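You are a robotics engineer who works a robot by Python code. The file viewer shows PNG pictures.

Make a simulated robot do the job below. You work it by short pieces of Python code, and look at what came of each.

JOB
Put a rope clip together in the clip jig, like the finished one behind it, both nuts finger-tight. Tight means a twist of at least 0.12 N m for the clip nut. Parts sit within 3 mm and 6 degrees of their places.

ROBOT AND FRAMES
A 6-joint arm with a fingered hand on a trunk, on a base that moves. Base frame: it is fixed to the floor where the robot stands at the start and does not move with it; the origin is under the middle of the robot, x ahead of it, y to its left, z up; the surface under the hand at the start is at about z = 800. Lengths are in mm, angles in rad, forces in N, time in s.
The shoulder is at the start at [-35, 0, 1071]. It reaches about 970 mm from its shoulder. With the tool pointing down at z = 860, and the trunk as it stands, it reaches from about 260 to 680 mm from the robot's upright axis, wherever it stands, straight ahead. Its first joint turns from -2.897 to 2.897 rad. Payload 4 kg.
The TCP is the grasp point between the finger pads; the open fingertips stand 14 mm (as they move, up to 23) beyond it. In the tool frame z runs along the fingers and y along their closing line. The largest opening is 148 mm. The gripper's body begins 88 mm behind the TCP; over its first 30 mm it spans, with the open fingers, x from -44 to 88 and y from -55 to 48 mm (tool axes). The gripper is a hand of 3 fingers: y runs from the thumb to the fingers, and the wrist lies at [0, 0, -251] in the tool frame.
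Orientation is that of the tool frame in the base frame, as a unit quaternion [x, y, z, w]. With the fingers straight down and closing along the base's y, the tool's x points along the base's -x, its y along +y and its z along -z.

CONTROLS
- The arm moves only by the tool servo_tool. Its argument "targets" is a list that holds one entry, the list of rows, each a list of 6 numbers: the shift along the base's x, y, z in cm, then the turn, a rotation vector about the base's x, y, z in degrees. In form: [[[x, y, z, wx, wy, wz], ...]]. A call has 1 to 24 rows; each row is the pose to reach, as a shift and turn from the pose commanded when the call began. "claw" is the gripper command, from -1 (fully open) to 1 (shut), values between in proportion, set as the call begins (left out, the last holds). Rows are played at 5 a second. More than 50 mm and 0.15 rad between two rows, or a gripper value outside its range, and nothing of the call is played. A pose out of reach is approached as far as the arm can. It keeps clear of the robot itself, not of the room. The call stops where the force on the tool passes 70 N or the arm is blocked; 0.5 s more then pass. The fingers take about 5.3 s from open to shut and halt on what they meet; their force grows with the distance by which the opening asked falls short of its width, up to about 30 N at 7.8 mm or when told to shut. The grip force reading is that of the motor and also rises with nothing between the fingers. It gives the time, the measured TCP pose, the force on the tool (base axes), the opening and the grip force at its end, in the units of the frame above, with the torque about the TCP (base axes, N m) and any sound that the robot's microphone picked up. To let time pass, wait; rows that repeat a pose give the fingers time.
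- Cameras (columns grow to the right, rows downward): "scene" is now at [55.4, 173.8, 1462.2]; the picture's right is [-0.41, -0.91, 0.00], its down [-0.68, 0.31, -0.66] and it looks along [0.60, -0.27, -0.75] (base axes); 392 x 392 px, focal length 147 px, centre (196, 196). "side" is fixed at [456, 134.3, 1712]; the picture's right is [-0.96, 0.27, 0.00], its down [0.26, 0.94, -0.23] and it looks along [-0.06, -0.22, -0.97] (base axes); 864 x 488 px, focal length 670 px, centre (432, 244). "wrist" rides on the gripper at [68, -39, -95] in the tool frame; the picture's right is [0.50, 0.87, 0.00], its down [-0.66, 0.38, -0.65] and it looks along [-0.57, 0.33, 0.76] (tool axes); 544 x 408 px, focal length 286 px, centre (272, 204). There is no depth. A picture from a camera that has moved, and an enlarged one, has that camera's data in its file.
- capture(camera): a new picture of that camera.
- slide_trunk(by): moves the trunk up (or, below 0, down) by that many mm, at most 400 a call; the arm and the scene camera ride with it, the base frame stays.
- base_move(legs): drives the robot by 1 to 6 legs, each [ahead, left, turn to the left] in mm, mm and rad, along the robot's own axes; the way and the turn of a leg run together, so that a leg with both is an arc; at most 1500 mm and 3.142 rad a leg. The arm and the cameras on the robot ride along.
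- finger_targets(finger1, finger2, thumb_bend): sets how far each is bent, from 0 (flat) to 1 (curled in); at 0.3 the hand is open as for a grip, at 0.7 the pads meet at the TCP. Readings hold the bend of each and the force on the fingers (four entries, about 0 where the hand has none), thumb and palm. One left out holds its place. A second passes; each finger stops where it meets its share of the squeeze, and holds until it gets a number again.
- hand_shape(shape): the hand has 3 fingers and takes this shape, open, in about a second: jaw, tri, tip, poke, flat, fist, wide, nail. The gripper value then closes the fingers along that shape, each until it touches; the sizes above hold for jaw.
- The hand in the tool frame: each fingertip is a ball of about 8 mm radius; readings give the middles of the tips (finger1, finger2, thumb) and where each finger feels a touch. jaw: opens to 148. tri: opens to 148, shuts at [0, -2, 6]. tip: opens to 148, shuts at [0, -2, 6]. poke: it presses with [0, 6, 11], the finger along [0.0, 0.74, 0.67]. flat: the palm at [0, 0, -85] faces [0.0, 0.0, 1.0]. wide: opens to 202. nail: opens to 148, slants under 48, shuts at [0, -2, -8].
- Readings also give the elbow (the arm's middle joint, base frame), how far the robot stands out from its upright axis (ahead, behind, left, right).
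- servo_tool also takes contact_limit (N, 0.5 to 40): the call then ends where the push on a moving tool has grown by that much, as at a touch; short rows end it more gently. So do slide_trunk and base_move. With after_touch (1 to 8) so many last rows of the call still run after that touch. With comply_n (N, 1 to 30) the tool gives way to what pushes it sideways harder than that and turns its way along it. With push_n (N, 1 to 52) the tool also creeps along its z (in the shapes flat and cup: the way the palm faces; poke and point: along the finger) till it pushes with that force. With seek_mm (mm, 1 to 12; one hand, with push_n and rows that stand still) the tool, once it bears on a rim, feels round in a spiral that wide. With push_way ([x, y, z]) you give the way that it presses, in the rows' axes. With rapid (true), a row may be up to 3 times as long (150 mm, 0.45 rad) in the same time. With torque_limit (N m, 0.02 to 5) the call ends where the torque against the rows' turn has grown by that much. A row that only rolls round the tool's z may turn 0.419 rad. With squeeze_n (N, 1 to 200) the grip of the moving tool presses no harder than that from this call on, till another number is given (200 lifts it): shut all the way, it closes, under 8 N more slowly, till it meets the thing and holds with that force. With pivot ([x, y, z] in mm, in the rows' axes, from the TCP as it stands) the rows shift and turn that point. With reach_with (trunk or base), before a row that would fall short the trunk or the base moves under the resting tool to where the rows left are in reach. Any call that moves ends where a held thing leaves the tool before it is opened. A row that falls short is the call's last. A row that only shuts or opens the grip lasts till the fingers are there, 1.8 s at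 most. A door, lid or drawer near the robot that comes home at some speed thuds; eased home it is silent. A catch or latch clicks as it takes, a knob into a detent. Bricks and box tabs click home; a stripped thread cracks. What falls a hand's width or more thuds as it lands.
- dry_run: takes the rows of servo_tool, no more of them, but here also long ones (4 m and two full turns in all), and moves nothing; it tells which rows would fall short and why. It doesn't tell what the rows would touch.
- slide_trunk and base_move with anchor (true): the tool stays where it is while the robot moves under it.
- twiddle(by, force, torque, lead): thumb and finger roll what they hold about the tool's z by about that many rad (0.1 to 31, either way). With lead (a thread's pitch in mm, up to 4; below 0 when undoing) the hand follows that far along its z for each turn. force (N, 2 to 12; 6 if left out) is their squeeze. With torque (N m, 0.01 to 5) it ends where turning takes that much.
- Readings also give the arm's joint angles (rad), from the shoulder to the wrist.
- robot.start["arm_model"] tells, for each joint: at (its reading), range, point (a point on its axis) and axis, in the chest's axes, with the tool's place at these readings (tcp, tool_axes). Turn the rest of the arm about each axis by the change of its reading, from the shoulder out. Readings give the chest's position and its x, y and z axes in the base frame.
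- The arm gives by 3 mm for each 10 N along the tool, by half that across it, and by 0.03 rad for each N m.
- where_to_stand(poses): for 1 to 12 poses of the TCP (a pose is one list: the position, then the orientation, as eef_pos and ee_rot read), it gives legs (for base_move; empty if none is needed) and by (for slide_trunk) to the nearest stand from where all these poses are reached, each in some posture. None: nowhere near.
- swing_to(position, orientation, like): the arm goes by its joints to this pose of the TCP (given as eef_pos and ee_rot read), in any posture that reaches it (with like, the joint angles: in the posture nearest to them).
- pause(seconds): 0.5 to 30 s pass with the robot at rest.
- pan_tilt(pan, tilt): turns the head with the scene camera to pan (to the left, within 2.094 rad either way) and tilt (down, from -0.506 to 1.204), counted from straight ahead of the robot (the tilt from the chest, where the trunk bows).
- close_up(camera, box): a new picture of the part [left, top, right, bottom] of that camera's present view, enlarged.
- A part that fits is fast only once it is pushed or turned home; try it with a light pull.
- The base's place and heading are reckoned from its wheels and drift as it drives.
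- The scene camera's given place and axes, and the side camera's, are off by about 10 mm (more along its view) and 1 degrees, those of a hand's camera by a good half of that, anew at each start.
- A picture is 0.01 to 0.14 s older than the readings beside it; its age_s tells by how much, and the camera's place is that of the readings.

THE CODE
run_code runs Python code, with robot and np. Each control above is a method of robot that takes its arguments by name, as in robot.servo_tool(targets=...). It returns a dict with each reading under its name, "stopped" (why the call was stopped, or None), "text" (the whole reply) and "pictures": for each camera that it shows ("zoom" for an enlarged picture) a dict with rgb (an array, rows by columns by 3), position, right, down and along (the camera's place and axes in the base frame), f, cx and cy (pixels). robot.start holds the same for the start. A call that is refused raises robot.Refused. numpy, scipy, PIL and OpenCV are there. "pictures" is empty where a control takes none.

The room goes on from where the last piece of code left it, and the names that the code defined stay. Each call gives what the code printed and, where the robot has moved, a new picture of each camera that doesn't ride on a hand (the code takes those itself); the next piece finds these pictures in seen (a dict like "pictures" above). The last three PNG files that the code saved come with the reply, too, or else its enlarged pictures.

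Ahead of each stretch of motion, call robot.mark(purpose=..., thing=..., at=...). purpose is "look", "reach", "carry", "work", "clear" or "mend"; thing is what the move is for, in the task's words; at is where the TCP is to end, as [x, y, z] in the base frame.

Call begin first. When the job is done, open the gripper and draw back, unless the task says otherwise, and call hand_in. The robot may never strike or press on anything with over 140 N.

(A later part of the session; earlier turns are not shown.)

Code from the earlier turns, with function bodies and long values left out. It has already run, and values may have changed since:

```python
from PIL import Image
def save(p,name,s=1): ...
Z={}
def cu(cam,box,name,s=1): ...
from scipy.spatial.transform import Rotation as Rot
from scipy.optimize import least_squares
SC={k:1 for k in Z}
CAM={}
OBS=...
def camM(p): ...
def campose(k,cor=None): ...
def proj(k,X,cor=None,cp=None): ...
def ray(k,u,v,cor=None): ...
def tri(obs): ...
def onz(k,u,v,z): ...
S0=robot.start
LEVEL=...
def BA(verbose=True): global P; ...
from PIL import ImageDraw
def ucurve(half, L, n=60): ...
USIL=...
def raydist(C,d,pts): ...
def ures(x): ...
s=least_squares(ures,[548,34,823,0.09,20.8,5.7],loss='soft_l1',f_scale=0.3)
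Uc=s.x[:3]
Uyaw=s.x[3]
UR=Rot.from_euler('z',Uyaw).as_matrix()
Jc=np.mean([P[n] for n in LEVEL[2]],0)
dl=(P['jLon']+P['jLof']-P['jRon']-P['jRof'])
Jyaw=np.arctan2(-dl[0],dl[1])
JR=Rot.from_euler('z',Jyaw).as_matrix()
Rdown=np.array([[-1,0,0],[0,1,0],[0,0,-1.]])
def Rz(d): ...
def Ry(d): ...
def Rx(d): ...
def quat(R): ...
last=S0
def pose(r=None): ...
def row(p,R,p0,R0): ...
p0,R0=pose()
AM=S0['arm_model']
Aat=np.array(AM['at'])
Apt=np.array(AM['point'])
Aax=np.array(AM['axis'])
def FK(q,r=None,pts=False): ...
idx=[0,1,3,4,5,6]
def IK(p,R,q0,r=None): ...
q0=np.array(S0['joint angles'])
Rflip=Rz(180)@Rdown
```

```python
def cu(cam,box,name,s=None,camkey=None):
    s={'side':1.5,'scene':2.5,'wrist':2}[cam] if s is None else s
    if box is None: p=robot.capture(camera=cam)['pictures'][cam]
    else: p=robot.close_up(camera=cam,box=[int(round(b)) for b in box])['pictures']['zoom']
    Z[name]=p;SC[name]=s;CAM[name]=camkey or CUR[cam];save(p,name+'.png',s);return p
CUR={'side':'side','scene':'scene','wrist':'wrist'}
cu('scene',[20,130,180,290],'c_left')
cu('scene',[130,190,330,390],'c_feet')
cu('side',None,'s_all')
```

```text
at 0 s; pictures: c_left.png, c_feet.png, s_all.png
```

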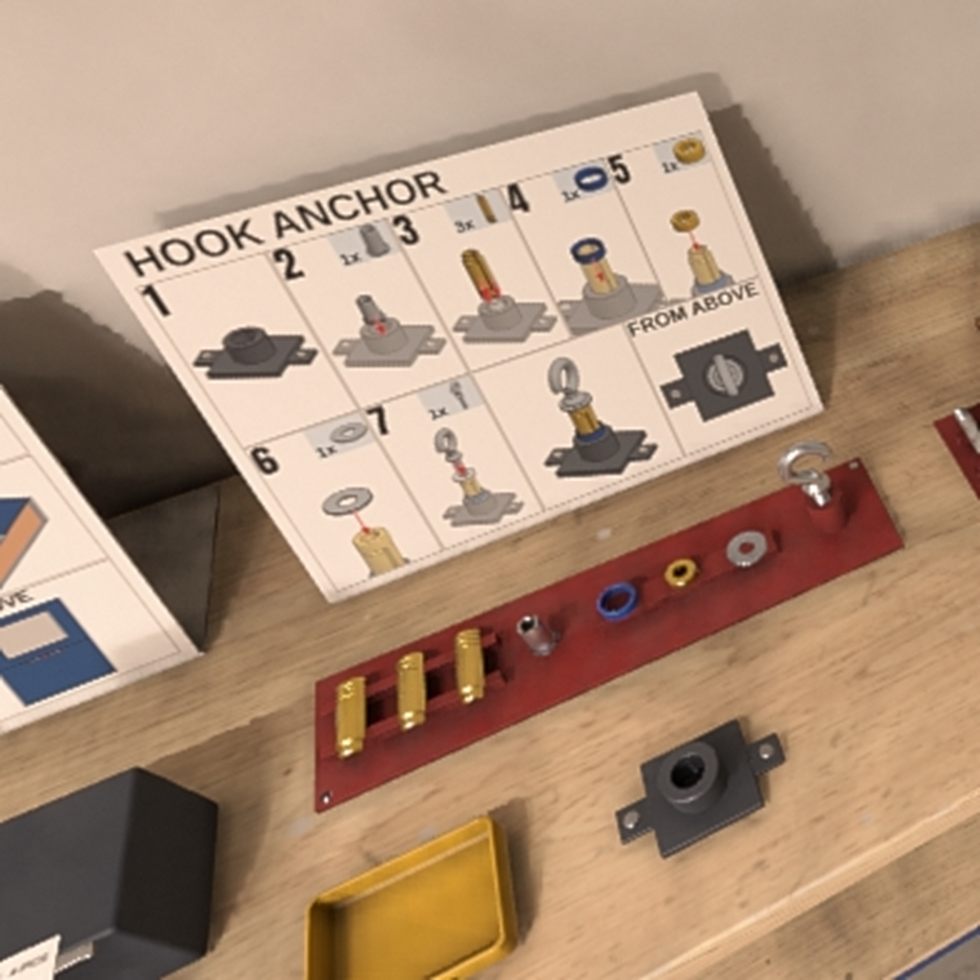

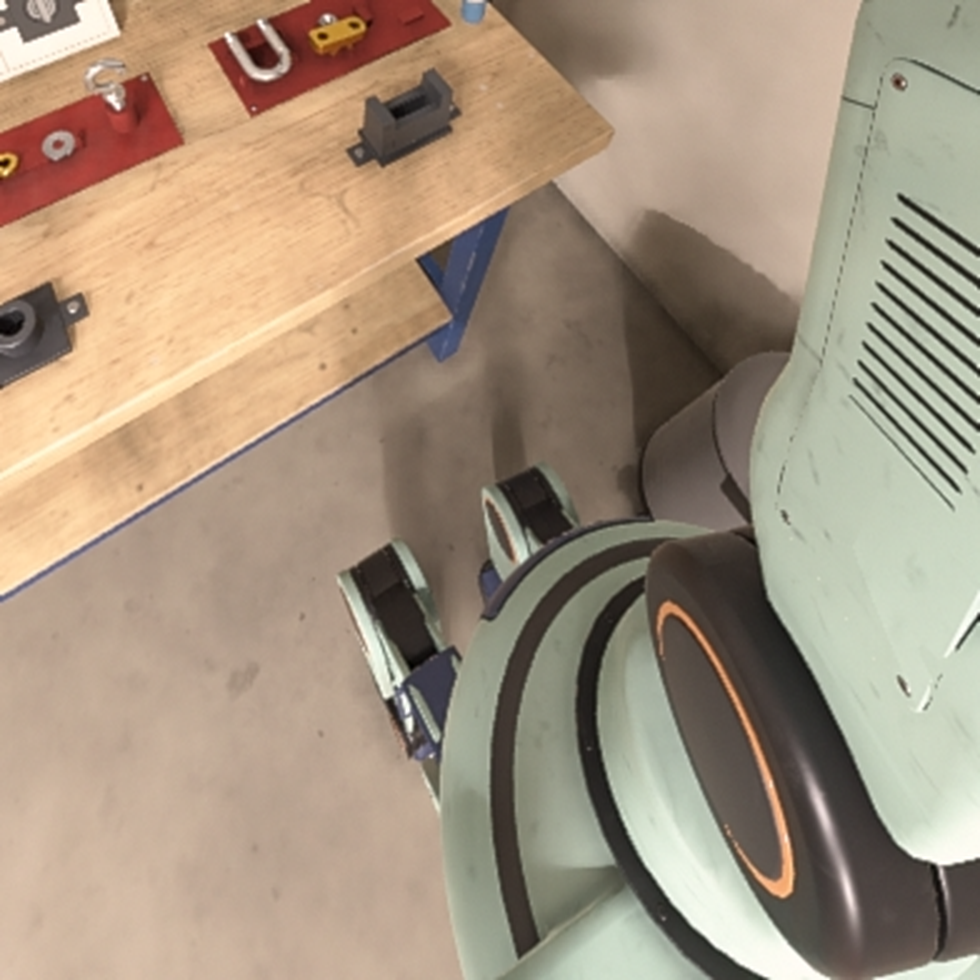

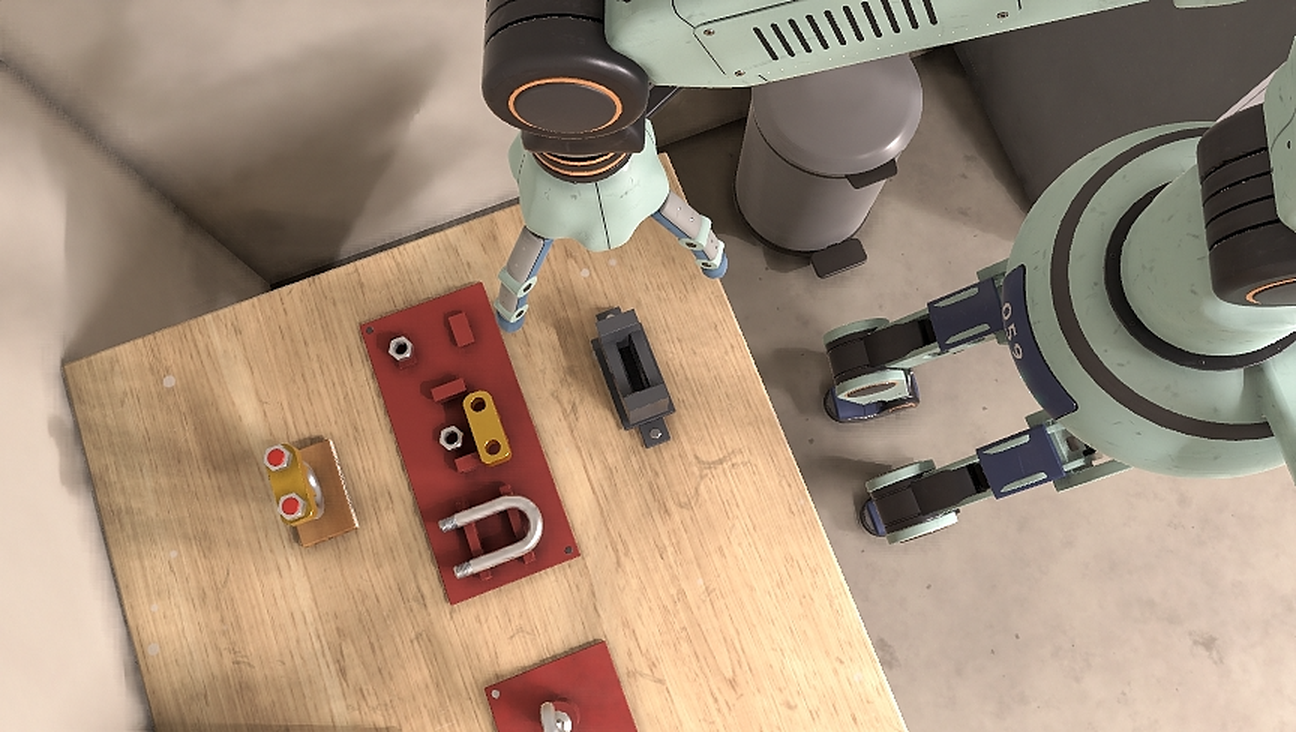

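```python
print('edge',onz('s_all',667,153,801),onz('s_all',907,730,801),onz('c_feet',0,483,801))
print('kneeL',tri([('s_all',872,510),('c_feet',368,558)]),'kneeR',tri([('s_all',828,358),('c_feet',512,476)]))
print('poster BR',onz('c_left',824,410,801),onz('w0',680,522,801),'BL',onz('c_left',328,602,801))
for z in [950,1000,1050,1100]: print('poster TR',onz('c_left',697,92,z),onz('c_left',93,251,z))
print('hook',tri([('c_left',805,447),('w0',850,548)]))
def interp(pa,Ra,pb,Rb,t):
    return pa+(pb-pa)*t, Rot.from_rotvec(Rot.from_matrix(Rb@Ra.T).as_rotvec()*t).as_matrix()@Ra
for a,b in [(60,225),(80,250),(100,250),(150,225)]:
    r=dict(S0);r['chest position']=list(np.array(S0['chest position'])+[a,b,0])
    th=20;roll=-6
    G=Ry(th)@Rx(roll)@Rdown; g=np.array([44.5,28,1])-G[:,2]*8
    Rp=UR@G; pp=Uc+UR@g
    UJ=JR@Ry(-90); Rq=UJ@G; pq=np.array([*Jc[:2],834.2+8])+UJ@g
    print('==',a,b)
    q,e=IK(pp,Rp,q0,r)
    for t in np.linspace(0,1,7):
        p,R=interp(pp+[0,0,70],Rp,pq+[0,0,70],Rq,t);q,e=IK(p,R,q,r);print(q,round(e,3),FK(q,r,True)[2][5])
    print(IK(pq,Rq,q,r))
    o=np.array([a,b,0])
    print(' stand',robot.where_to_stand(poses=[list(pp-o)+quat(Rp),list(pp-o+[0,0,70])+quat(Rp),list(pq-o)+quat(Rq),list(pq-o+[0,0,70])+quat(Rq)])['text'].replace('\n',' '))
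```

```text
edge [ 328.95 -269.08  801.  ] [275.33 289.96 801.  ] [263.08 372.51 801.  ]
kneeL [138.29  98.03 341.68] kneeR [ 137.83 -110.66  364.2 ]
poster BR [684.41 179.51 801.  ] [683.15 181.58 801.  ] BL [647.23 599.17 801.  ]
poster TR [1054.1   198.34  950.  ] [1005.14  735.87  950.  ]
poster TR [ 954.26  196.13 1000.  ] [ 910.2   679.79 1000.  ]
poster TR [ 854.43  193.92 1050.  ] [ 815.27  623.71 1050.  ]
poster TR [ 754.59  191.7  1100.  ] [ 720.34  567.63 1100.  ]
hook [547.86 201.24 909.32]
== 60 225
[ 0.19  0.82  0.    1.   -0.17  1.46 -1.83] 0.0 [ 679.93  106.53 1137.1 ]
[ 0.26  0.55  0.    1.48 -0.1   1.   -1.88] 0.0 [ 584.94   82.06 1160.61]
[ 0.36  0.35  0.    1.82  0.07  0.61 -2.07] 0.0 [ 488.45   57.47 1167.2 ]
[ 0.5   0.23  0.    2.1   0.77  0.32 -2.82] 0.0 [ 394.84   33.21 1157.02]
[ 0.68  0.18  0.    2.31  1.82  0.48 -3.96] 0.0 [ 308.4     9.77 1131.42]
[ 0.87  0.25  0.    2.45  2.06  0.88 -4.35] 0.0 [ 232.89  -12.61 1092.86]
[ 1.05  0.41  0.    2.51  2.06  1.28 -4.55] 0.0 [ 171.24  -33.64 1044.57]
(array([ 1.02,  0.65,  0.  ,  2.46,  2.13,  1.38, -4.73]), np.float64(1.1954323261112385e-14))
 stand legs: [[150.0, 75.0, 0.0]] by: 0.0
== 80 250
[ 0.23  0.78  0.    1.1  -0.18  1.4  -1.87] 0.0 [ 679.93  106.53 1137.1 ]
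[ 0.32  0.52  0.    1.53 -0.1   0.97 -1.93] 0.0 [ 584.93   82.06 1160.61]
[ 0.43  0.34  0.    1.86  0.12  0.59 -2.17] 0.0 [ 488.44   57.47 1167.2 ]
[ 0.58  0.22  0.    2.12  0.85  0.36 -2.97] 0.0 [ 394.83   33.21 1157.02]
[ 0.77  0.2   0.    2.31  1.74  0.54 -3.95] 0.0 [ 308.4     9.77 1131.42]
[ 0.97  0.27  0.    2.43  1.96  0.91 -4.33] 0.0 [ 232.89  -12.62 1092.86]
[ 1.15  0.44  0.    2.47  1.96  1.3  -4.53] 0.0 [ 171.23  -33.64 1044.57]
(array([ 1.11,  0.67,  0.  ,  2.42,  2.03,  1.37, -4.7 ]), np.float64(7.48155891861025e-15))
 stand legs: [[75.0, 0.0, 0.0]] by: 0.0
== 100 250
[ 0.24  0.72  0.    1.22 -0.18  1.34 -1.86] 0.0 [ 679.93  106.53 1137.1 ]
[ 0.33  0.48  0.    1.61 -0.1   0.93 -1.94] 0.0 [ 584.93   82.06 1160.61]
[ 0.45  0.3   0.    1.92  0.13  0.56 -2.2 ] 0.0 [ 488.44   57.47 1167.2 ]
[ 0.61  0.19  0.    2.17  0.92  0.36 -3.06] 0.0 [ 394.82   33.22 1157.01]
[ 0.81  0.17  0.    2.35  1.74  0.56 -3.99] 0.0 [ 308.4     9.78 1131.42]
[ 1.02  0.27  0.    2.46  1.93  0.94 -4.35] 0.0 [ 232.89  -12.61 1092.86]
[ 1.21  0.44  0.    2.49  1.91  1.32 -4.55] 0.0 [ 171.24  -33.64 1044.57]
(array([ 1.17,  0.68,  0.  ,  2.45,  1.98,  1.39, -4.73]), np.float64(1.5241009512411267e-14))
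 stand legs: [[75.0, 0.0, 0.0]] by: 0.0
== 150 225
[ 0.21  0.58  0.    1.49 -0.18  1.21 -1.82] 0.0 [ 679.94  106.53 1137.1 ]
[ 0.31  0.36  0.    1.83 -0.11  0.83 -1.91] 0.0 [ 584.94   82.06 1160.61]
[ 0.45  0.19  0.    2.12  0.15  0.49 -2.22] 0.0 [ 488.43   57.47 1167.2 ]
[ 0.64  0.09  0.    2.35  1.09  0.33 -3.26] 0.0 [ 394.8    33.23 1157.01]
[ 0.88  0.09  0.    2.51  1.78  0.61 -4.11] 0.0 [ 308.4     9.79 1131.42]
[ 1.13  0.22  0.    2.6   1.87  1.01 -4.44] 0.0 [ 232.9   -12.6  1092.87]
[ 1.35  0.43  0.    2.6   1.79  1.37 -4.65] 0.0 [ 171.24  -33.63 1044.58]
(array([ 1.3 ,  0.7 ,  0.  ,  2.56,  1.87,  1.43, -4.86]), np.float64(1.0655356401440885e-13))
 stand legs: [[75.0, 75.0, 0.0]] by: 0.0
at 0 s; pictures: scene, side
```

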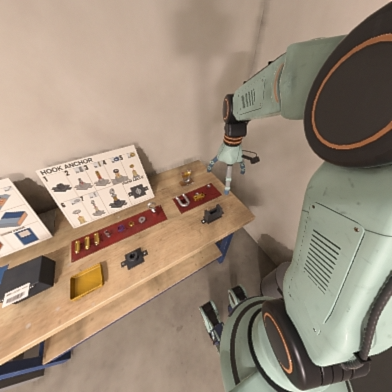

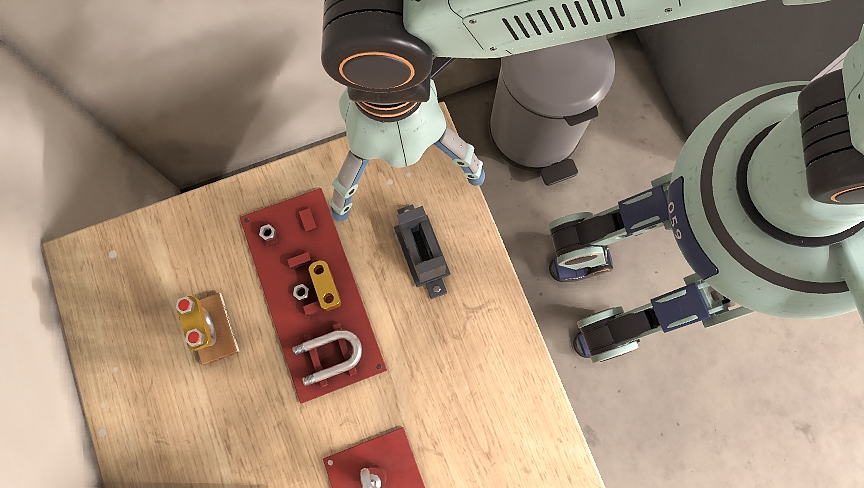

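```python
def upath(th,roll,o=np.zeros(3)):
    G=Ry(th)@Rx(roll)@Rflip; g=np.array([44.5,-28,1])-G[:,2]*8
    Rp=UR@G; pp=Uc+UR@g
    UJ=JR@Ry(-90); Rq=UJ@G; pq=np.array([*Jc[:2],834.2+8])+UJ@g
    return pp-o,Rp,pq-o,Rq
for a,b in [(0,100),(0,150),(40,150),(50,180),(60,200),(80,200),(100,200),(150,150)]:
    o=np.array([a,b,0.]);pp,Rp,pq,Rq=upath(20,5,o)
    W=[((p0+pp+[0,0,60])/2,Rz(-80)@Rdown),(pp+[0,0,60],Rp),(pp,Rp),(pp+[-10,0,50],Rp)]
    W+=[interp(pp+[-10,0,70],Rp,pq+[0,0,70],Rq,t) for t in np.linspace(0.1,1,10)]+[(pq,Rq)]
    print('==',a,b,robot.dry_run(targets=[[row(p,R,p0,R0) for p,R in W]])['text'].split('\n')[0][:260])
    q=np.array([0,0.8,0,0.6,0,1.6,1.5])
    for i in [2,7,9,11,13,14]:
        q,e=IK(*W[i],q);print('   ',q,round(e,3))
```

```text
== 0 100 would fall short: row 2, 3, 4 (row 2: the arm is stretched; short by 10.0 mm and 0.122 rad; another posture of the arm reaches the last pose; with reach_with the robot looks for a place from which the rows are in reach)
    [0.14 1.3  0.   0.21 0.03 1.8  1.35] 0.025
    [0.33 0.4  0.   1.74 0.41 0.66 0.84] 0.0
    [ 0.47  0.27  0.    2.08  1.26  0.47 -0.11] 0.0
    [ 0.65  0.27  0.    2.31  1.93  0.77 -0.94] 0.0
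    [ 0.83  0.41  0.    2.43  2.06  1.24 -1.3 ] 0.0
    [ 0.81  0.63  0.    2.39  2.13  1.32 -1.47] 0.0
== 0 150 would fall short: row 2, 3, 4 (row 2: the arm is stretched; short by 16.0 mm and 0.209 rad; another posture of the arm reaches the last pose; with reach_with the robot looks for a place from which the rows are in reach)
    [0.21 1.3  0.   0.21 0.01 1.78 1.28] 0.052
    [0.42 0.44 0.   1.67 0.43 0.71 0.74] 0.0
    [ 0.58  0.32  0.    1.99  1.19  0.55 -0.11] 0.0
    [ 0.76  0.33  0.    2.21  1.79  0.82 -0.86] 0.0
    [ 0.93  0.46  0.    2.31  1.94  1.24 -1.22] 0.0
    [ 0.9   0.66  0.    2.27  2.01  1.3  -1.38] 0.0
== 40 150 every row is in reach
    [0.22 1.07 0.   0.72 0.01 1.55 1.26] 0.0
    [0.45 0.37 0.   1.81 0.48 0.67 0.66] 0.0
    [ 0.63  0.26  0.    2.11  1.25  0.57 -0.23] 0.0
    [ 0.83  0.29  0.    2.3   1.76  0.87 -0.92] 0.0
    [ 1.02  0.45  0.    2.38  1.87  1.29 -1.27] 0.0
    [ 0.99  0.66  0.    2.34  1.94  1.34 -1.44] 0.0
== 50 180 every row is in reach
    [0.26 1.05 0.   0.75 0.   1.54 1.22] 0.0
    [0.52 0.38 0.   1.8  0.5  0.69 0.58] 0.0
    [ 0.7   0.29  0.    2.07  1.22  0.62 -0.25] 0.0
    [ 0.91  0.33  0.    2.25  1.68  0.91 -0.89] 0.0
    [ 1.09  0.48  0.    2.31  1.79  1.3  -1.23] 0.0
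    [ 1.06  0.68  0.    2.28  1.86  1.33 -1.39] 0.0
== 60 200 every row is in reach
    [ 0.29  1.03  0.    0.79 -0.    1.51  1.19] 0.0
    [0.56 0.39 0.   1.79 0.52 0.71 0.53] 0.0
    [ 0.75  0.31  0.    2.06  1.19  0.66 -0.27] 0.0
    [ 0.96  0.35  0.    2.22  1.63  0.93 -0.88] 0.0
    [ 1.14  0.5   0.    2.27  1.74  1.31 -1.2 ] 0.0
    [ 1.11  0.7   0.    2.23  1.81  1.34 -1.36] 0.0
== 80 200 every row is in reach
    [ 0.3   0.96  0.    0.95 -0.    1.43  1.18] 0.0
    [0.59 0.35 0.   1.86 0.54 0.69 0.48] 0.0
    [ 0.79  0.28  0.    2.11  1.21  0.67 -0.32] 0.0
    [ 1.    0.34  0.    2.25  1.61  0.96 -0.91] 0.0
    [ 1.18  0.5   0.    2.29  1.7   1.33 -1.22] 0.0
    [ 1.16  0.7   0.    2.26  1.77  1.35 -1.39] 0.0
== 100 200 every row is in reach
    [ 0.31  0.89  0.    1.09 -0.01  1.35  1.17] 0.0
    [0.61 0.32 0.   1.92 0.56 0.68 0.43] 0.0
    [ 0.82  0.26  0.    2.15  1.22  0.68 -0.37] 0.0
    [ 1.05  0.33  0.    2.29  1.59  0.98 -0.94] 0.0
    [ 1.24  0.5   0.    2.32  1.66  1.35 -1.24] 0.0
    [ 1.2   0.71  0.    2.28  1.72  1.36 -1.41] 0.0
== 150 150 every row is in reach
    [0.26 0.73 0.   1.43 0.   1.18 1.22] 0.0
    [0.58 0.18 0.   2.15 0.63 0.59 0.38] 0.0
    [ 0.83  0.13  0.    2.38  1.33  0.66 -0.52] 0.0
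    [ 1.11  0.23  0.    2.5   1.61  1.01 -1.07] 0.0
    [ 1.34  0.46  0.    2.51  1.59  1.38 -1.39] 0.0
    [ 1.3   0.7   0.    2.47  1.67  1.39 -1.59] 0.0
at 0 s; pictures: scene, side
```

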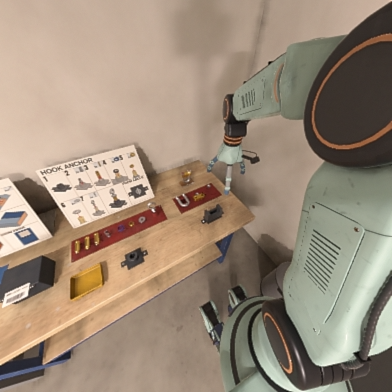

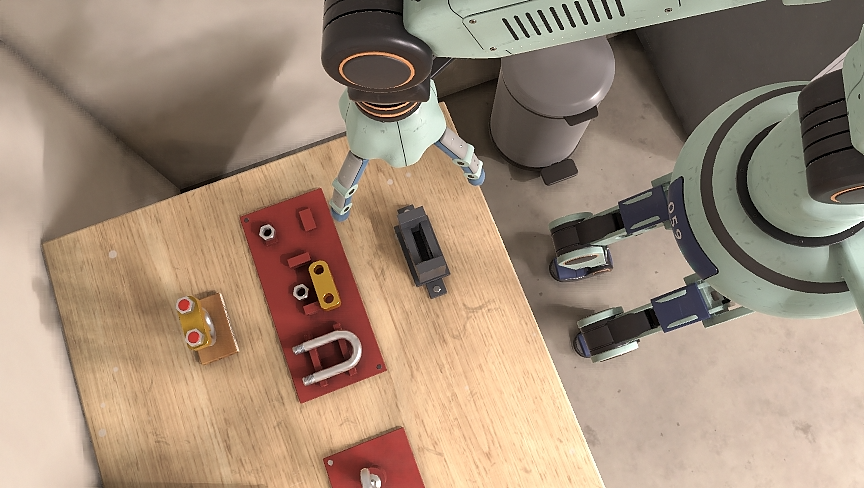

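```python
def show(r):
    global last
    if 'eef_pos' in r: last=r
    print({k:r.get(k) for k in ['stopped','clock','eef_pos','ee_rot','ft_force','torque','gripper_width','grip_force','bend','finger forces','fingertips','joint angles']})
    return r
robot.mark(purpose='reach',thing='U-bolt',at=[603,15,833])
r=robot.base_move(legs=[[60,180,0]]);last=r;print(r['text'])
```

```text
clock: 2.5
eef_pos: [487.9, 66.5, 1054.9]
ee_rot: [-0.002, 1.0, 0.0, 0.0]
ft_force: [-0.1, 0.2, -0.3]
torque: [-0.01, -0.02, 0.01]
gripper_width: 147.9
grip_force: 0.0
shape: jaw
bend: [0.3, 0.3, 0.3]
finger forces: [0.0, 0.1, 0.0, 0.1, 0.1, 0.0]
fingertips: [[70.8, 40.3, 5.7], [-71.1, 41.1, 5.6], [-0.1, -82.2, 6.1]]
joint angles: [0.264, 0.131, 0.0, 1.716, 0.049, 1.133, -1.852]
elbow: [169.8, 152.5, 1417.1]
trunk travel left (down, up): [-223.0, 94.0]
robot x, y, heading: [62.6, 174.7, 0.003]
stands out: [509.0, 303.0, 357.0, 260.0]
chest position: [-3.5, 175.9, 1076.4]
chest axes: [[0.9855, 0.0032, -0.1694], [-0.0033, 1.0, -0.0004], [0.1694, 0.0009, 0.9855]]
head pan, tilt: [-0.422, 0.848]
at 2 s; pictures: scene, side
```

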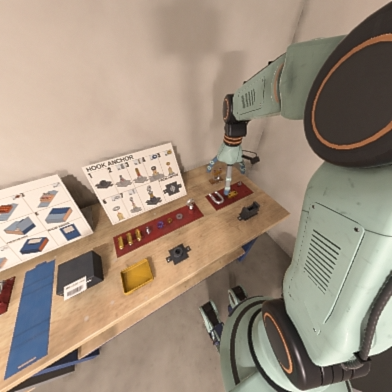

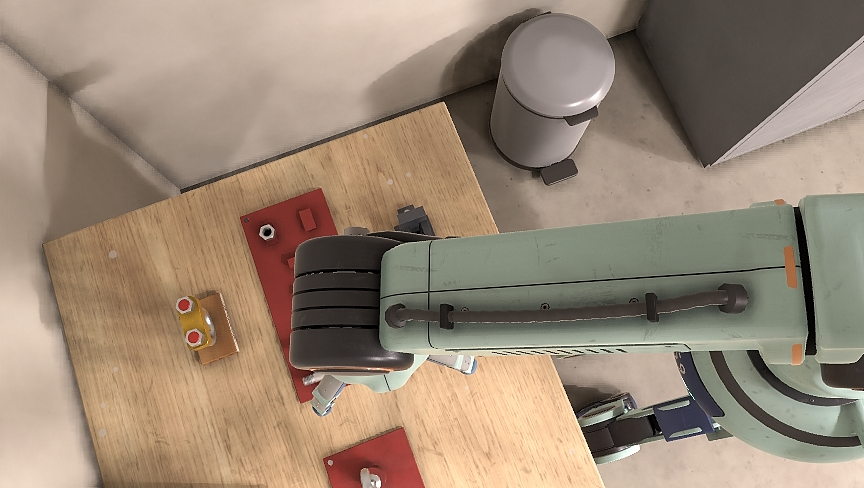

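```python
POSE={}
def look(cam,X,size,name,s=None):
    """enlarged picture around base point X, 'size' mm wide"""
    p=robot.capture(camera=cam)['pictures'][cam];Z['_t']=p;SC['_t']=1;CAM['_t']=cam
    uv=proj('_t',X);dz=(np.asarray(X)-p['position'])@p['along'];H,Wd=p['rgb'].shape[:2]
    w=min(size*p['f']/dz,Wd);h=w*H/Wd
    l=np.clip(uv[0]-w/2,0,Wd-w);t=np.clip(uv[1]-h/2,0,H-h)
    POSE[name]=last
    return cu(cam,[l,t,l+w,t+h],name,s)
def over(name,pts=None,lines=(),out=None,r=3):
    p=Z[name];im=Image.fromarray(p['rgb']);s=SC[name];im=im.resize((int(im.width*s),int(im.height*s)),Image.LANCZOS);d=ImageDraw.Draw(im)
    for n,X in (pts or {}).items():
        u,v=proj(name,X)
        if 0<u<im.width and 0<v<im.height: d.ellipse([u-r,v-r,u+r,v+r],outline=(0,255,0));d.text((u+5,v+3),n,fill=(0,255,0))
    for L in lines: d.line([tuple(x) for x in proj(name,np.array(L))],fill=(0,255,255),width=1)
    im.save(out or name+'.png')
cu('wrist',None,'w1');POSE['w1']=last
look('scene',[418,-65,835],190,'c1_jig')
look('wrist',[570,20,820],170,'w1_u')
```

```text
at 2 s; pictures: w1.png, c1_jig.png, w1_u.png
```

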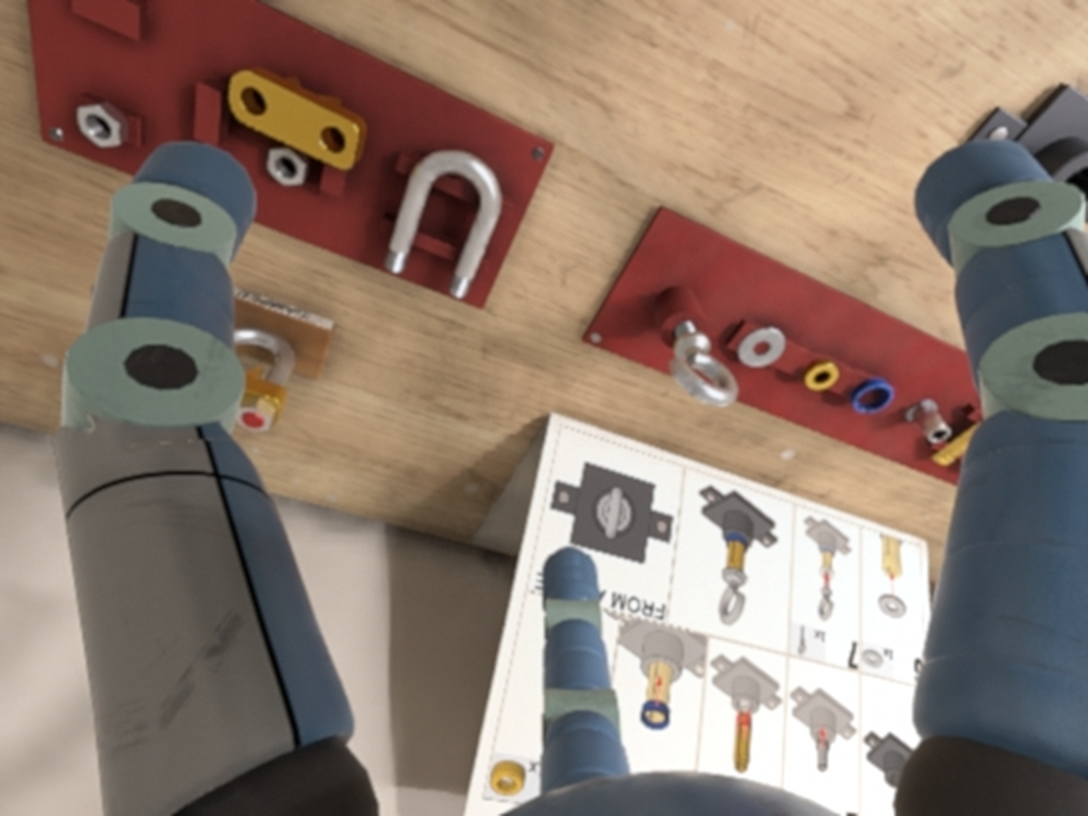

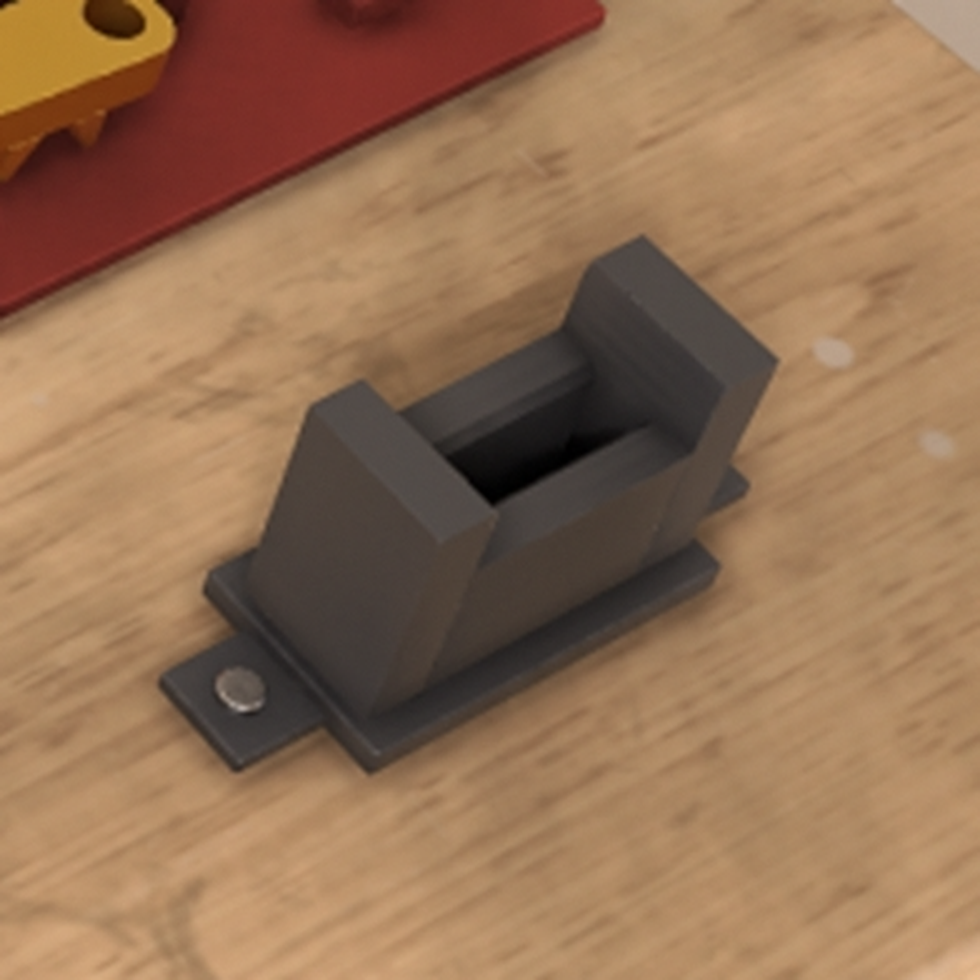

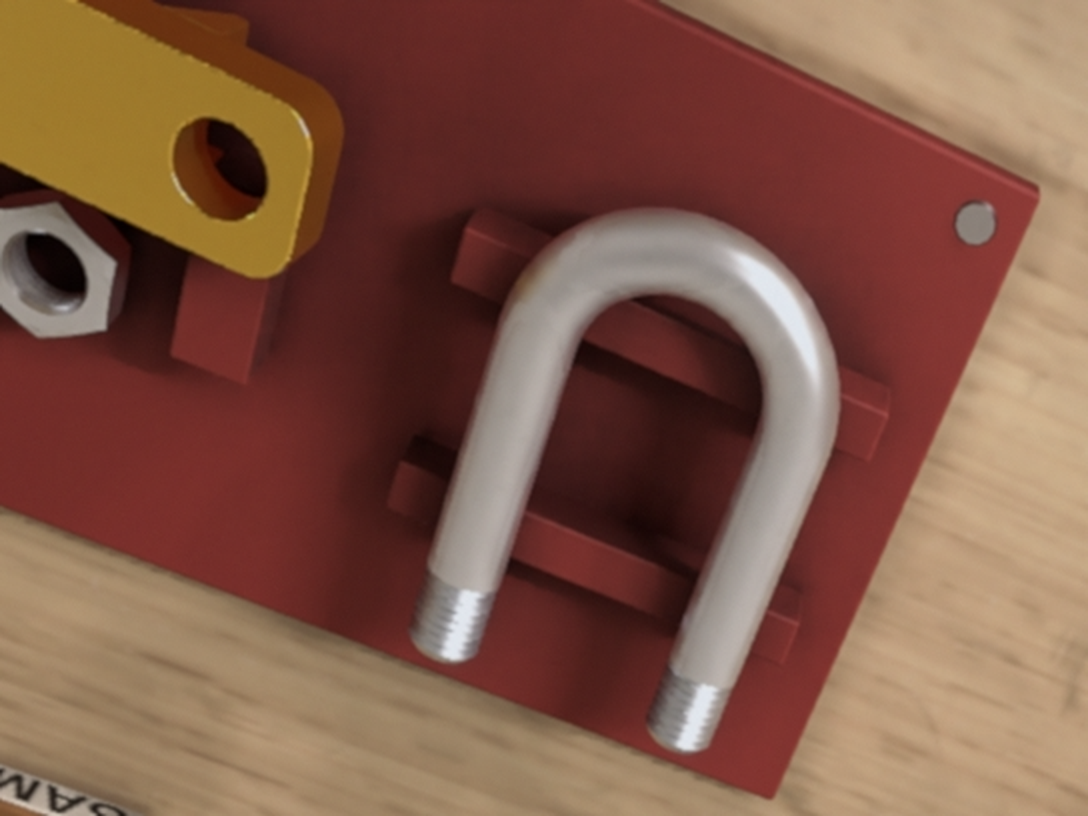

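```python
def addobs(k,d):
    for n,(u,v) in d.items():
        OBS.setdefault(n,[]);OBS[n]=[o for o in OBS[n] if o[0]!=k]+[(k,u,v)]
        if n in P: print(n,np.round(proj(k,P[n])-[u,v]),end='; ')
    print()
addobs('c1_jig',dict(jRon=(778,360),jRof=(643,235),jRin=(724,386),jRif=(591,264),jLin=(495,513),jLif=(361,380),jLon=(443,543),jLof=(311,408),jsL=(241,688),wNR=(692,455),wFR=(561,329),bNL=(376,756),bNR=(720,565),mNR=(605,9)))
addobs('w1_u',dict(msA=(975,223),mNL=(1039,194),mFL=(773,798),hL=(219,169),n2=(42,271),restL1=(172,354),restL2=(245,383),railN=(466,228)))
addobs('w1',dict(msB=(55,134),n1=(97,125),hR=(253,101),capL=(253,421)))
def smooth(t): return t*t*(3-2*t)
def path_rows(way,step=40,ang=0.14,start=None,ease=True,minrows=1):
    """way: list of (p,R); rows along the polyline, corners rounded, eased at both ends"""
    p0,R0=pose() if start is None else start
    W=[(p0,R0)]+[(np.asarray(p,float),R) for p,R in way]
    L=[max(np.linalg.norm(b[0]-a[0])/step,Rot.from_matrix(b[1]@a[1].T).magnitude()/ang,1e-6) for a,b in zip(W,W[1:])]
    cum=np.r_[0,np.cumsum(L)];T=cum[-1]
    n=max(int(np.ceil(T+(1.2 if ease and T>1.5 else 0))),minrows)
    w=np.ones(n)
    if ease and n>=3: w[0]=0.5;w[-1]=0.4
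    s=np.cumsum(w)/w.sum()*T;rows=[]
    for si in s:
        i=min(np.searchsorted(cum,si-1e-9)-1,len(L)-1);i=max(i,0)
        rows.append(row(*interp(*W[i],*W[i+1],(si-cum[i])/L[i]),p0,R0))
    return rows
def go(way,step=40,ang=0.14,hold=0,dry=False,minrows=1,**kw):
    rows=path_rows(way,step,ang,minrows=minrows);rows+=[rows[-1]]*hold
    if dry:
        print(len(rows),robot.dry_run(targets=[rows])['text']);return
    return show(robot.servo_tool(targets=[rows],**kw))
def claw(w): return float(np.clip(1-2*w/148,-1,1))
pp,Rp,pq,Rq=upath(20,5)
p,R=pose()
hov=pp+[0,0,50]
way=[((p+hov)/2+[0,0,10],Ry(8)@Rz(-87)@Rdown),(hov,Rp)]
go(way,dry=True,ang=0.145)
r=go(way,ang=0.145,claw=claw(16))
cu('wrist',None,'w2');POSE['w2']=last
```

```text
jRon [-5.  6.]; jRof [-6.  6.]; jRin [-2.  8.]; jRif [-4.  3.]; jLin [-7.  6.]; jLif [-5.  6.]; jLon [-9.  5.]; jLof [-7.  4.]; jsL [-6.  6.]; wNR [-7.  4.]; wFR [-7.  6.]; bNL [-5.  6.]; bNR [-5.  8.]; mNR [-4.  9.]; 
msA [23. -1.]; mNL [21. -1.]; mFL [18. -3.]; hL [28.  1.]; n2 [30.  2.]; restL1 [26.  1.]; restL2 [25.  1.]; railN [25.  0.]; 
msB [8. 1.]; n1 [11.  2.]; hR [8. 1.]; capL [ 7. -1.]; 
23 every row is in reach
fingertips at the last pose, as now bent (base frame): [[670.0, -20.0, 850.0], [537.0, -34.0, 898.0], [595.0, 95.0, 884.0]]
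{'stopped': None, 'clock': 7.4, 'eef_pos': [603.3, 14.9, 883.7], 'ee_rot': [0.983, 0.042, -0.175, -0.035], 'ft_force': [-0.1, -0.2, -0.5], 'torque': [0.01, -0.01, 0.02], 'gripper_width': 15.2, 'grip_force': 0.0, 'bend': [0.66, 0.66, 0.66], 'finger forces': [0.0, 0.0, 0.0, 0.1, 0.0, 0.0], 'fingertips': [[12.5, 8.3, 6.5], [-13.3, 7.3, 6.0], [0.5, -15.5, 6.6]], 'joint angles': [0.267, 0.93, 0.0, 0.85, 0.003, 1.553, 1.216]}
at 7 s; pictures: scene, side, w2.png
```

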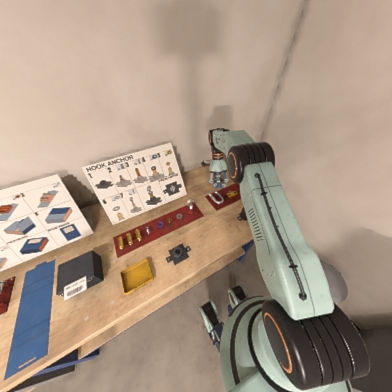

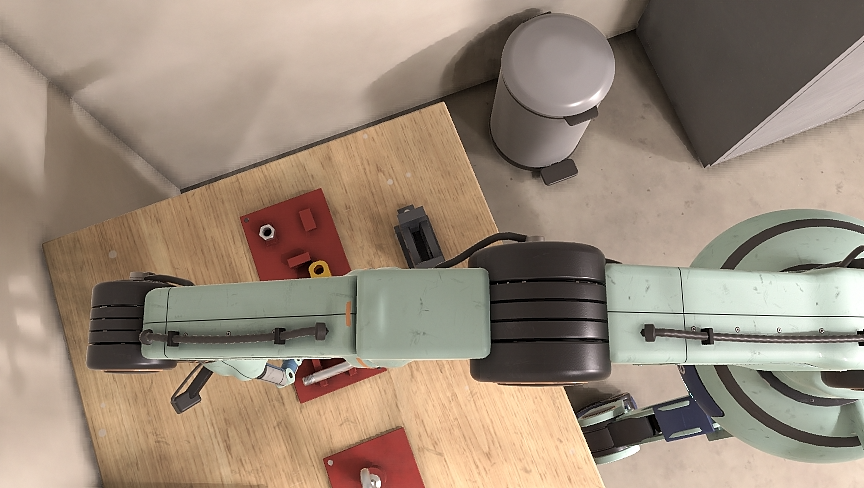

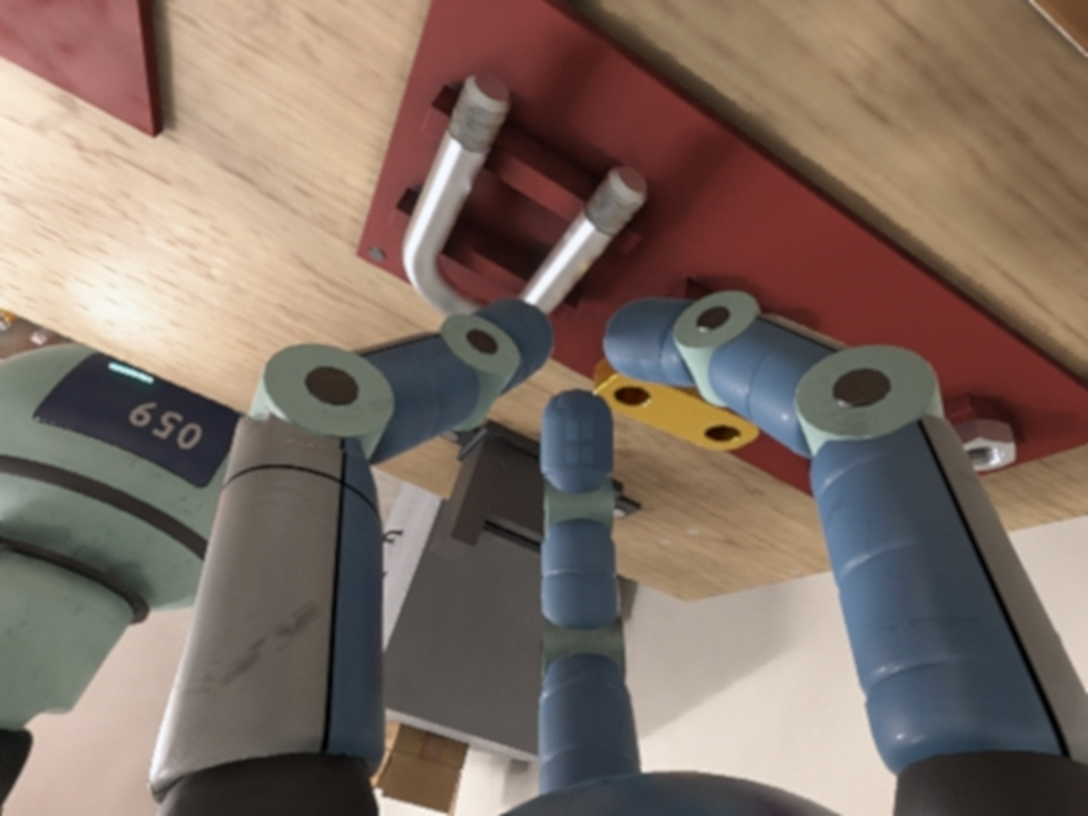

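```python
cu('wrist',[230,130,350,220],'w2_tips');POSE['w2_tips']=last
r=show(robot.finger_targets(thumb_bend=0.35))
cu('wrist',[160,20,360,170],'w3_u');POSE['w3_u']=last
cu('wrist',None,'w3');POSE['w3']=last
```

```text
{'stopped': None, 'clock': 8.3, 'eef_pos': [603.2, 14.9, 883.7], 'ee_rot': [0.983, 0.043, -0.175, -0.034], 'ft_force': [0.3, 0.2, -0.2], 'torque': [-0.01, -0.03, -0.01], 'gripper_width': 67.1, 'grip_force': 0.0, 'bend': [0.66, 0.66, 0.38], 'finger forces': [0.1, 0.0, 0.0, 0.1, 0.0, 0.1], 'fingertips': [[12.5, 8.3, 6.5], [-13.3, 7.3, 6.0], [0.0, -72.5, 6.1]], 'joint angles': [0.267, 0.929, 0.0, 0.853, 0.003, 1.552, 1.215]}
at 8 s; pictures: scene, side, w2_tips.png, w3_u.png, w3.png
```

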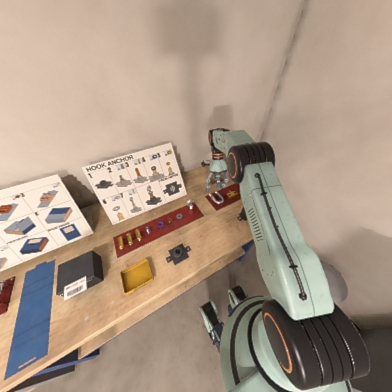

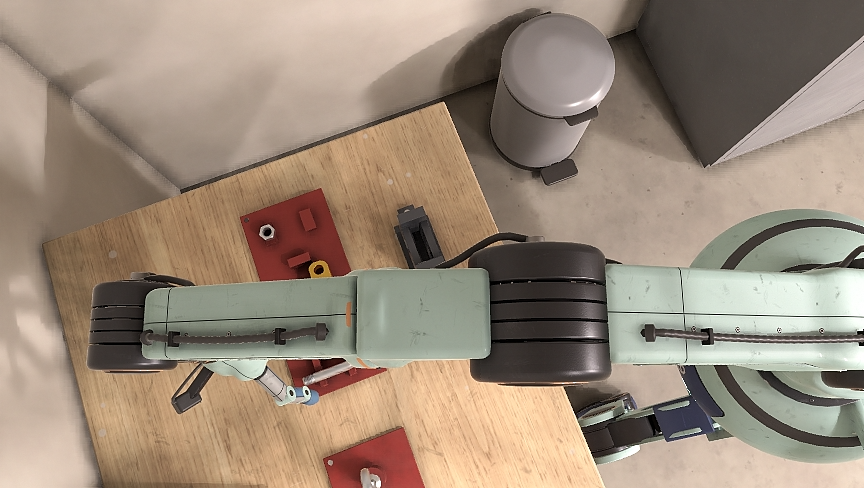

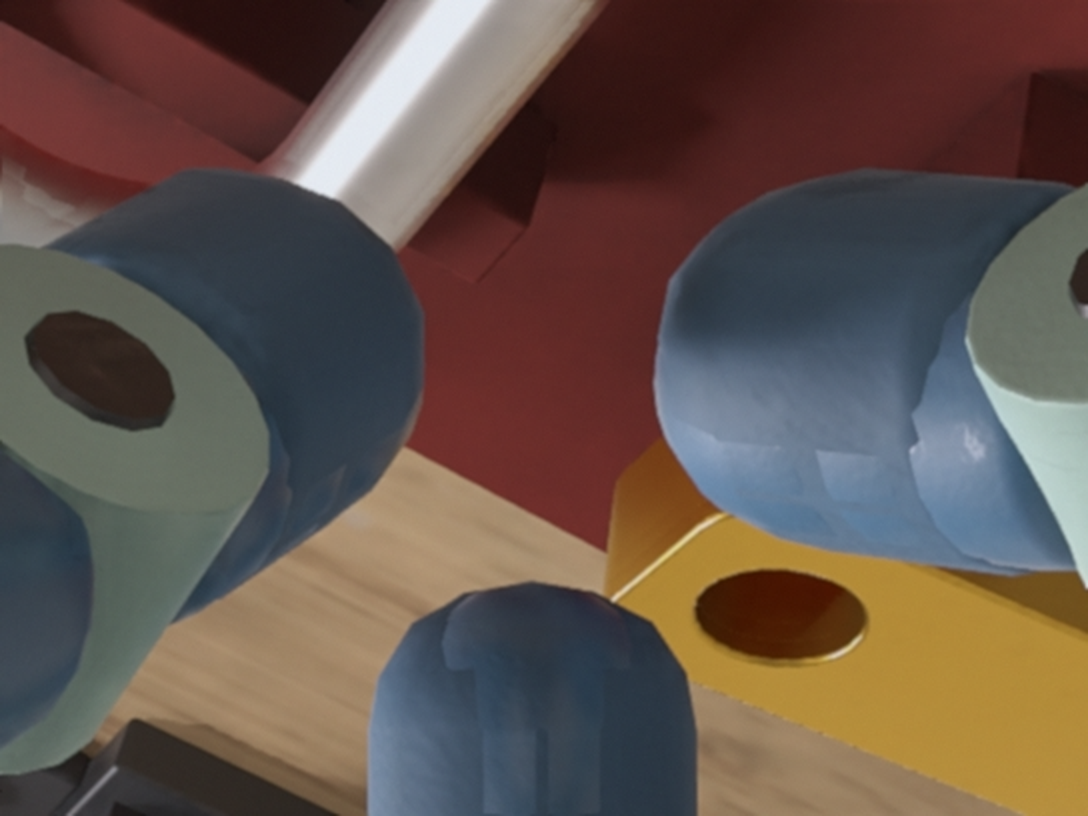

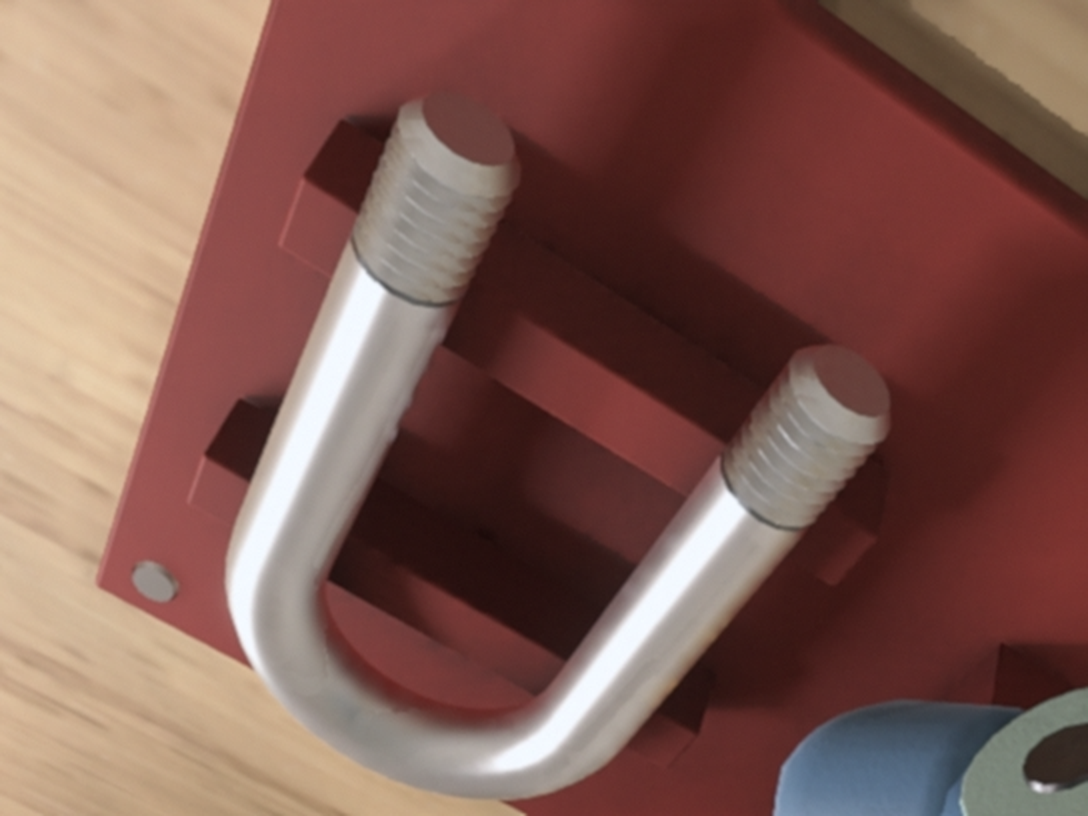

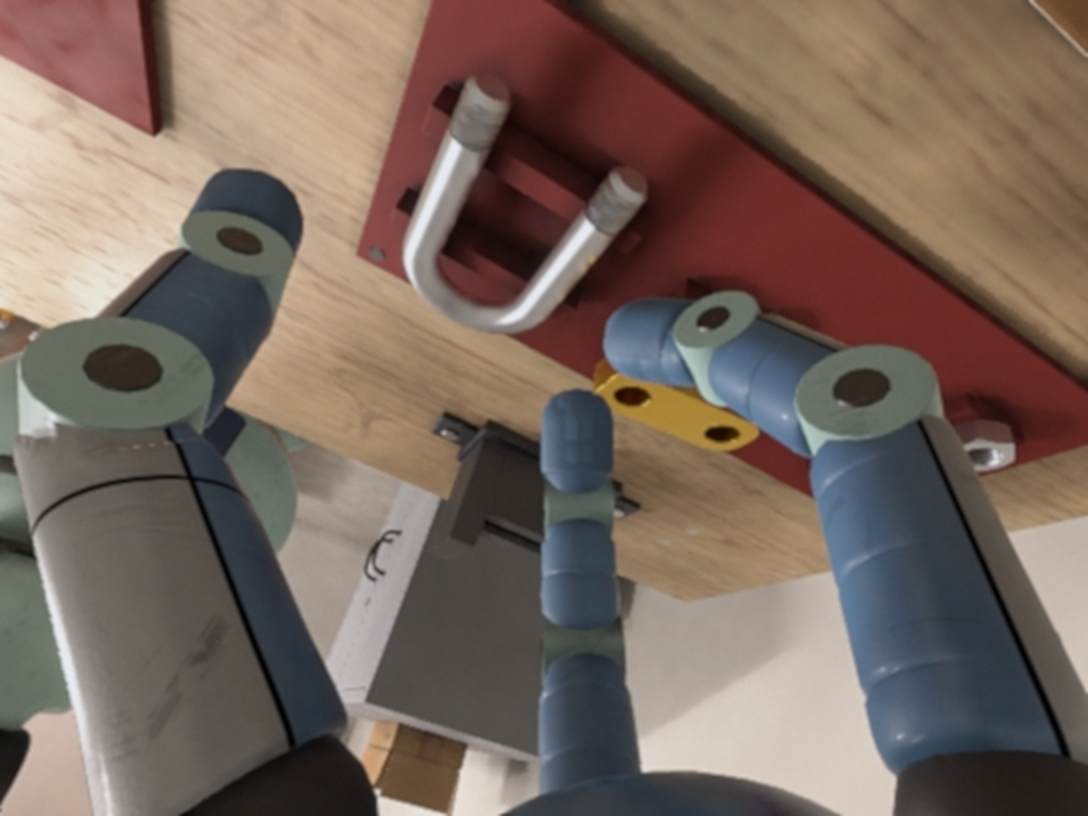

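```python
cu('wrist',[205,170,385,305],'w3_j');POSE['w3_j']=last
cu('side',[280,360,424,441],'s3')
look('scene',[600,40,850],190,'c3')
```

```text
at 8 s; pictures: w3_j.png, s3.png, c3.png
```

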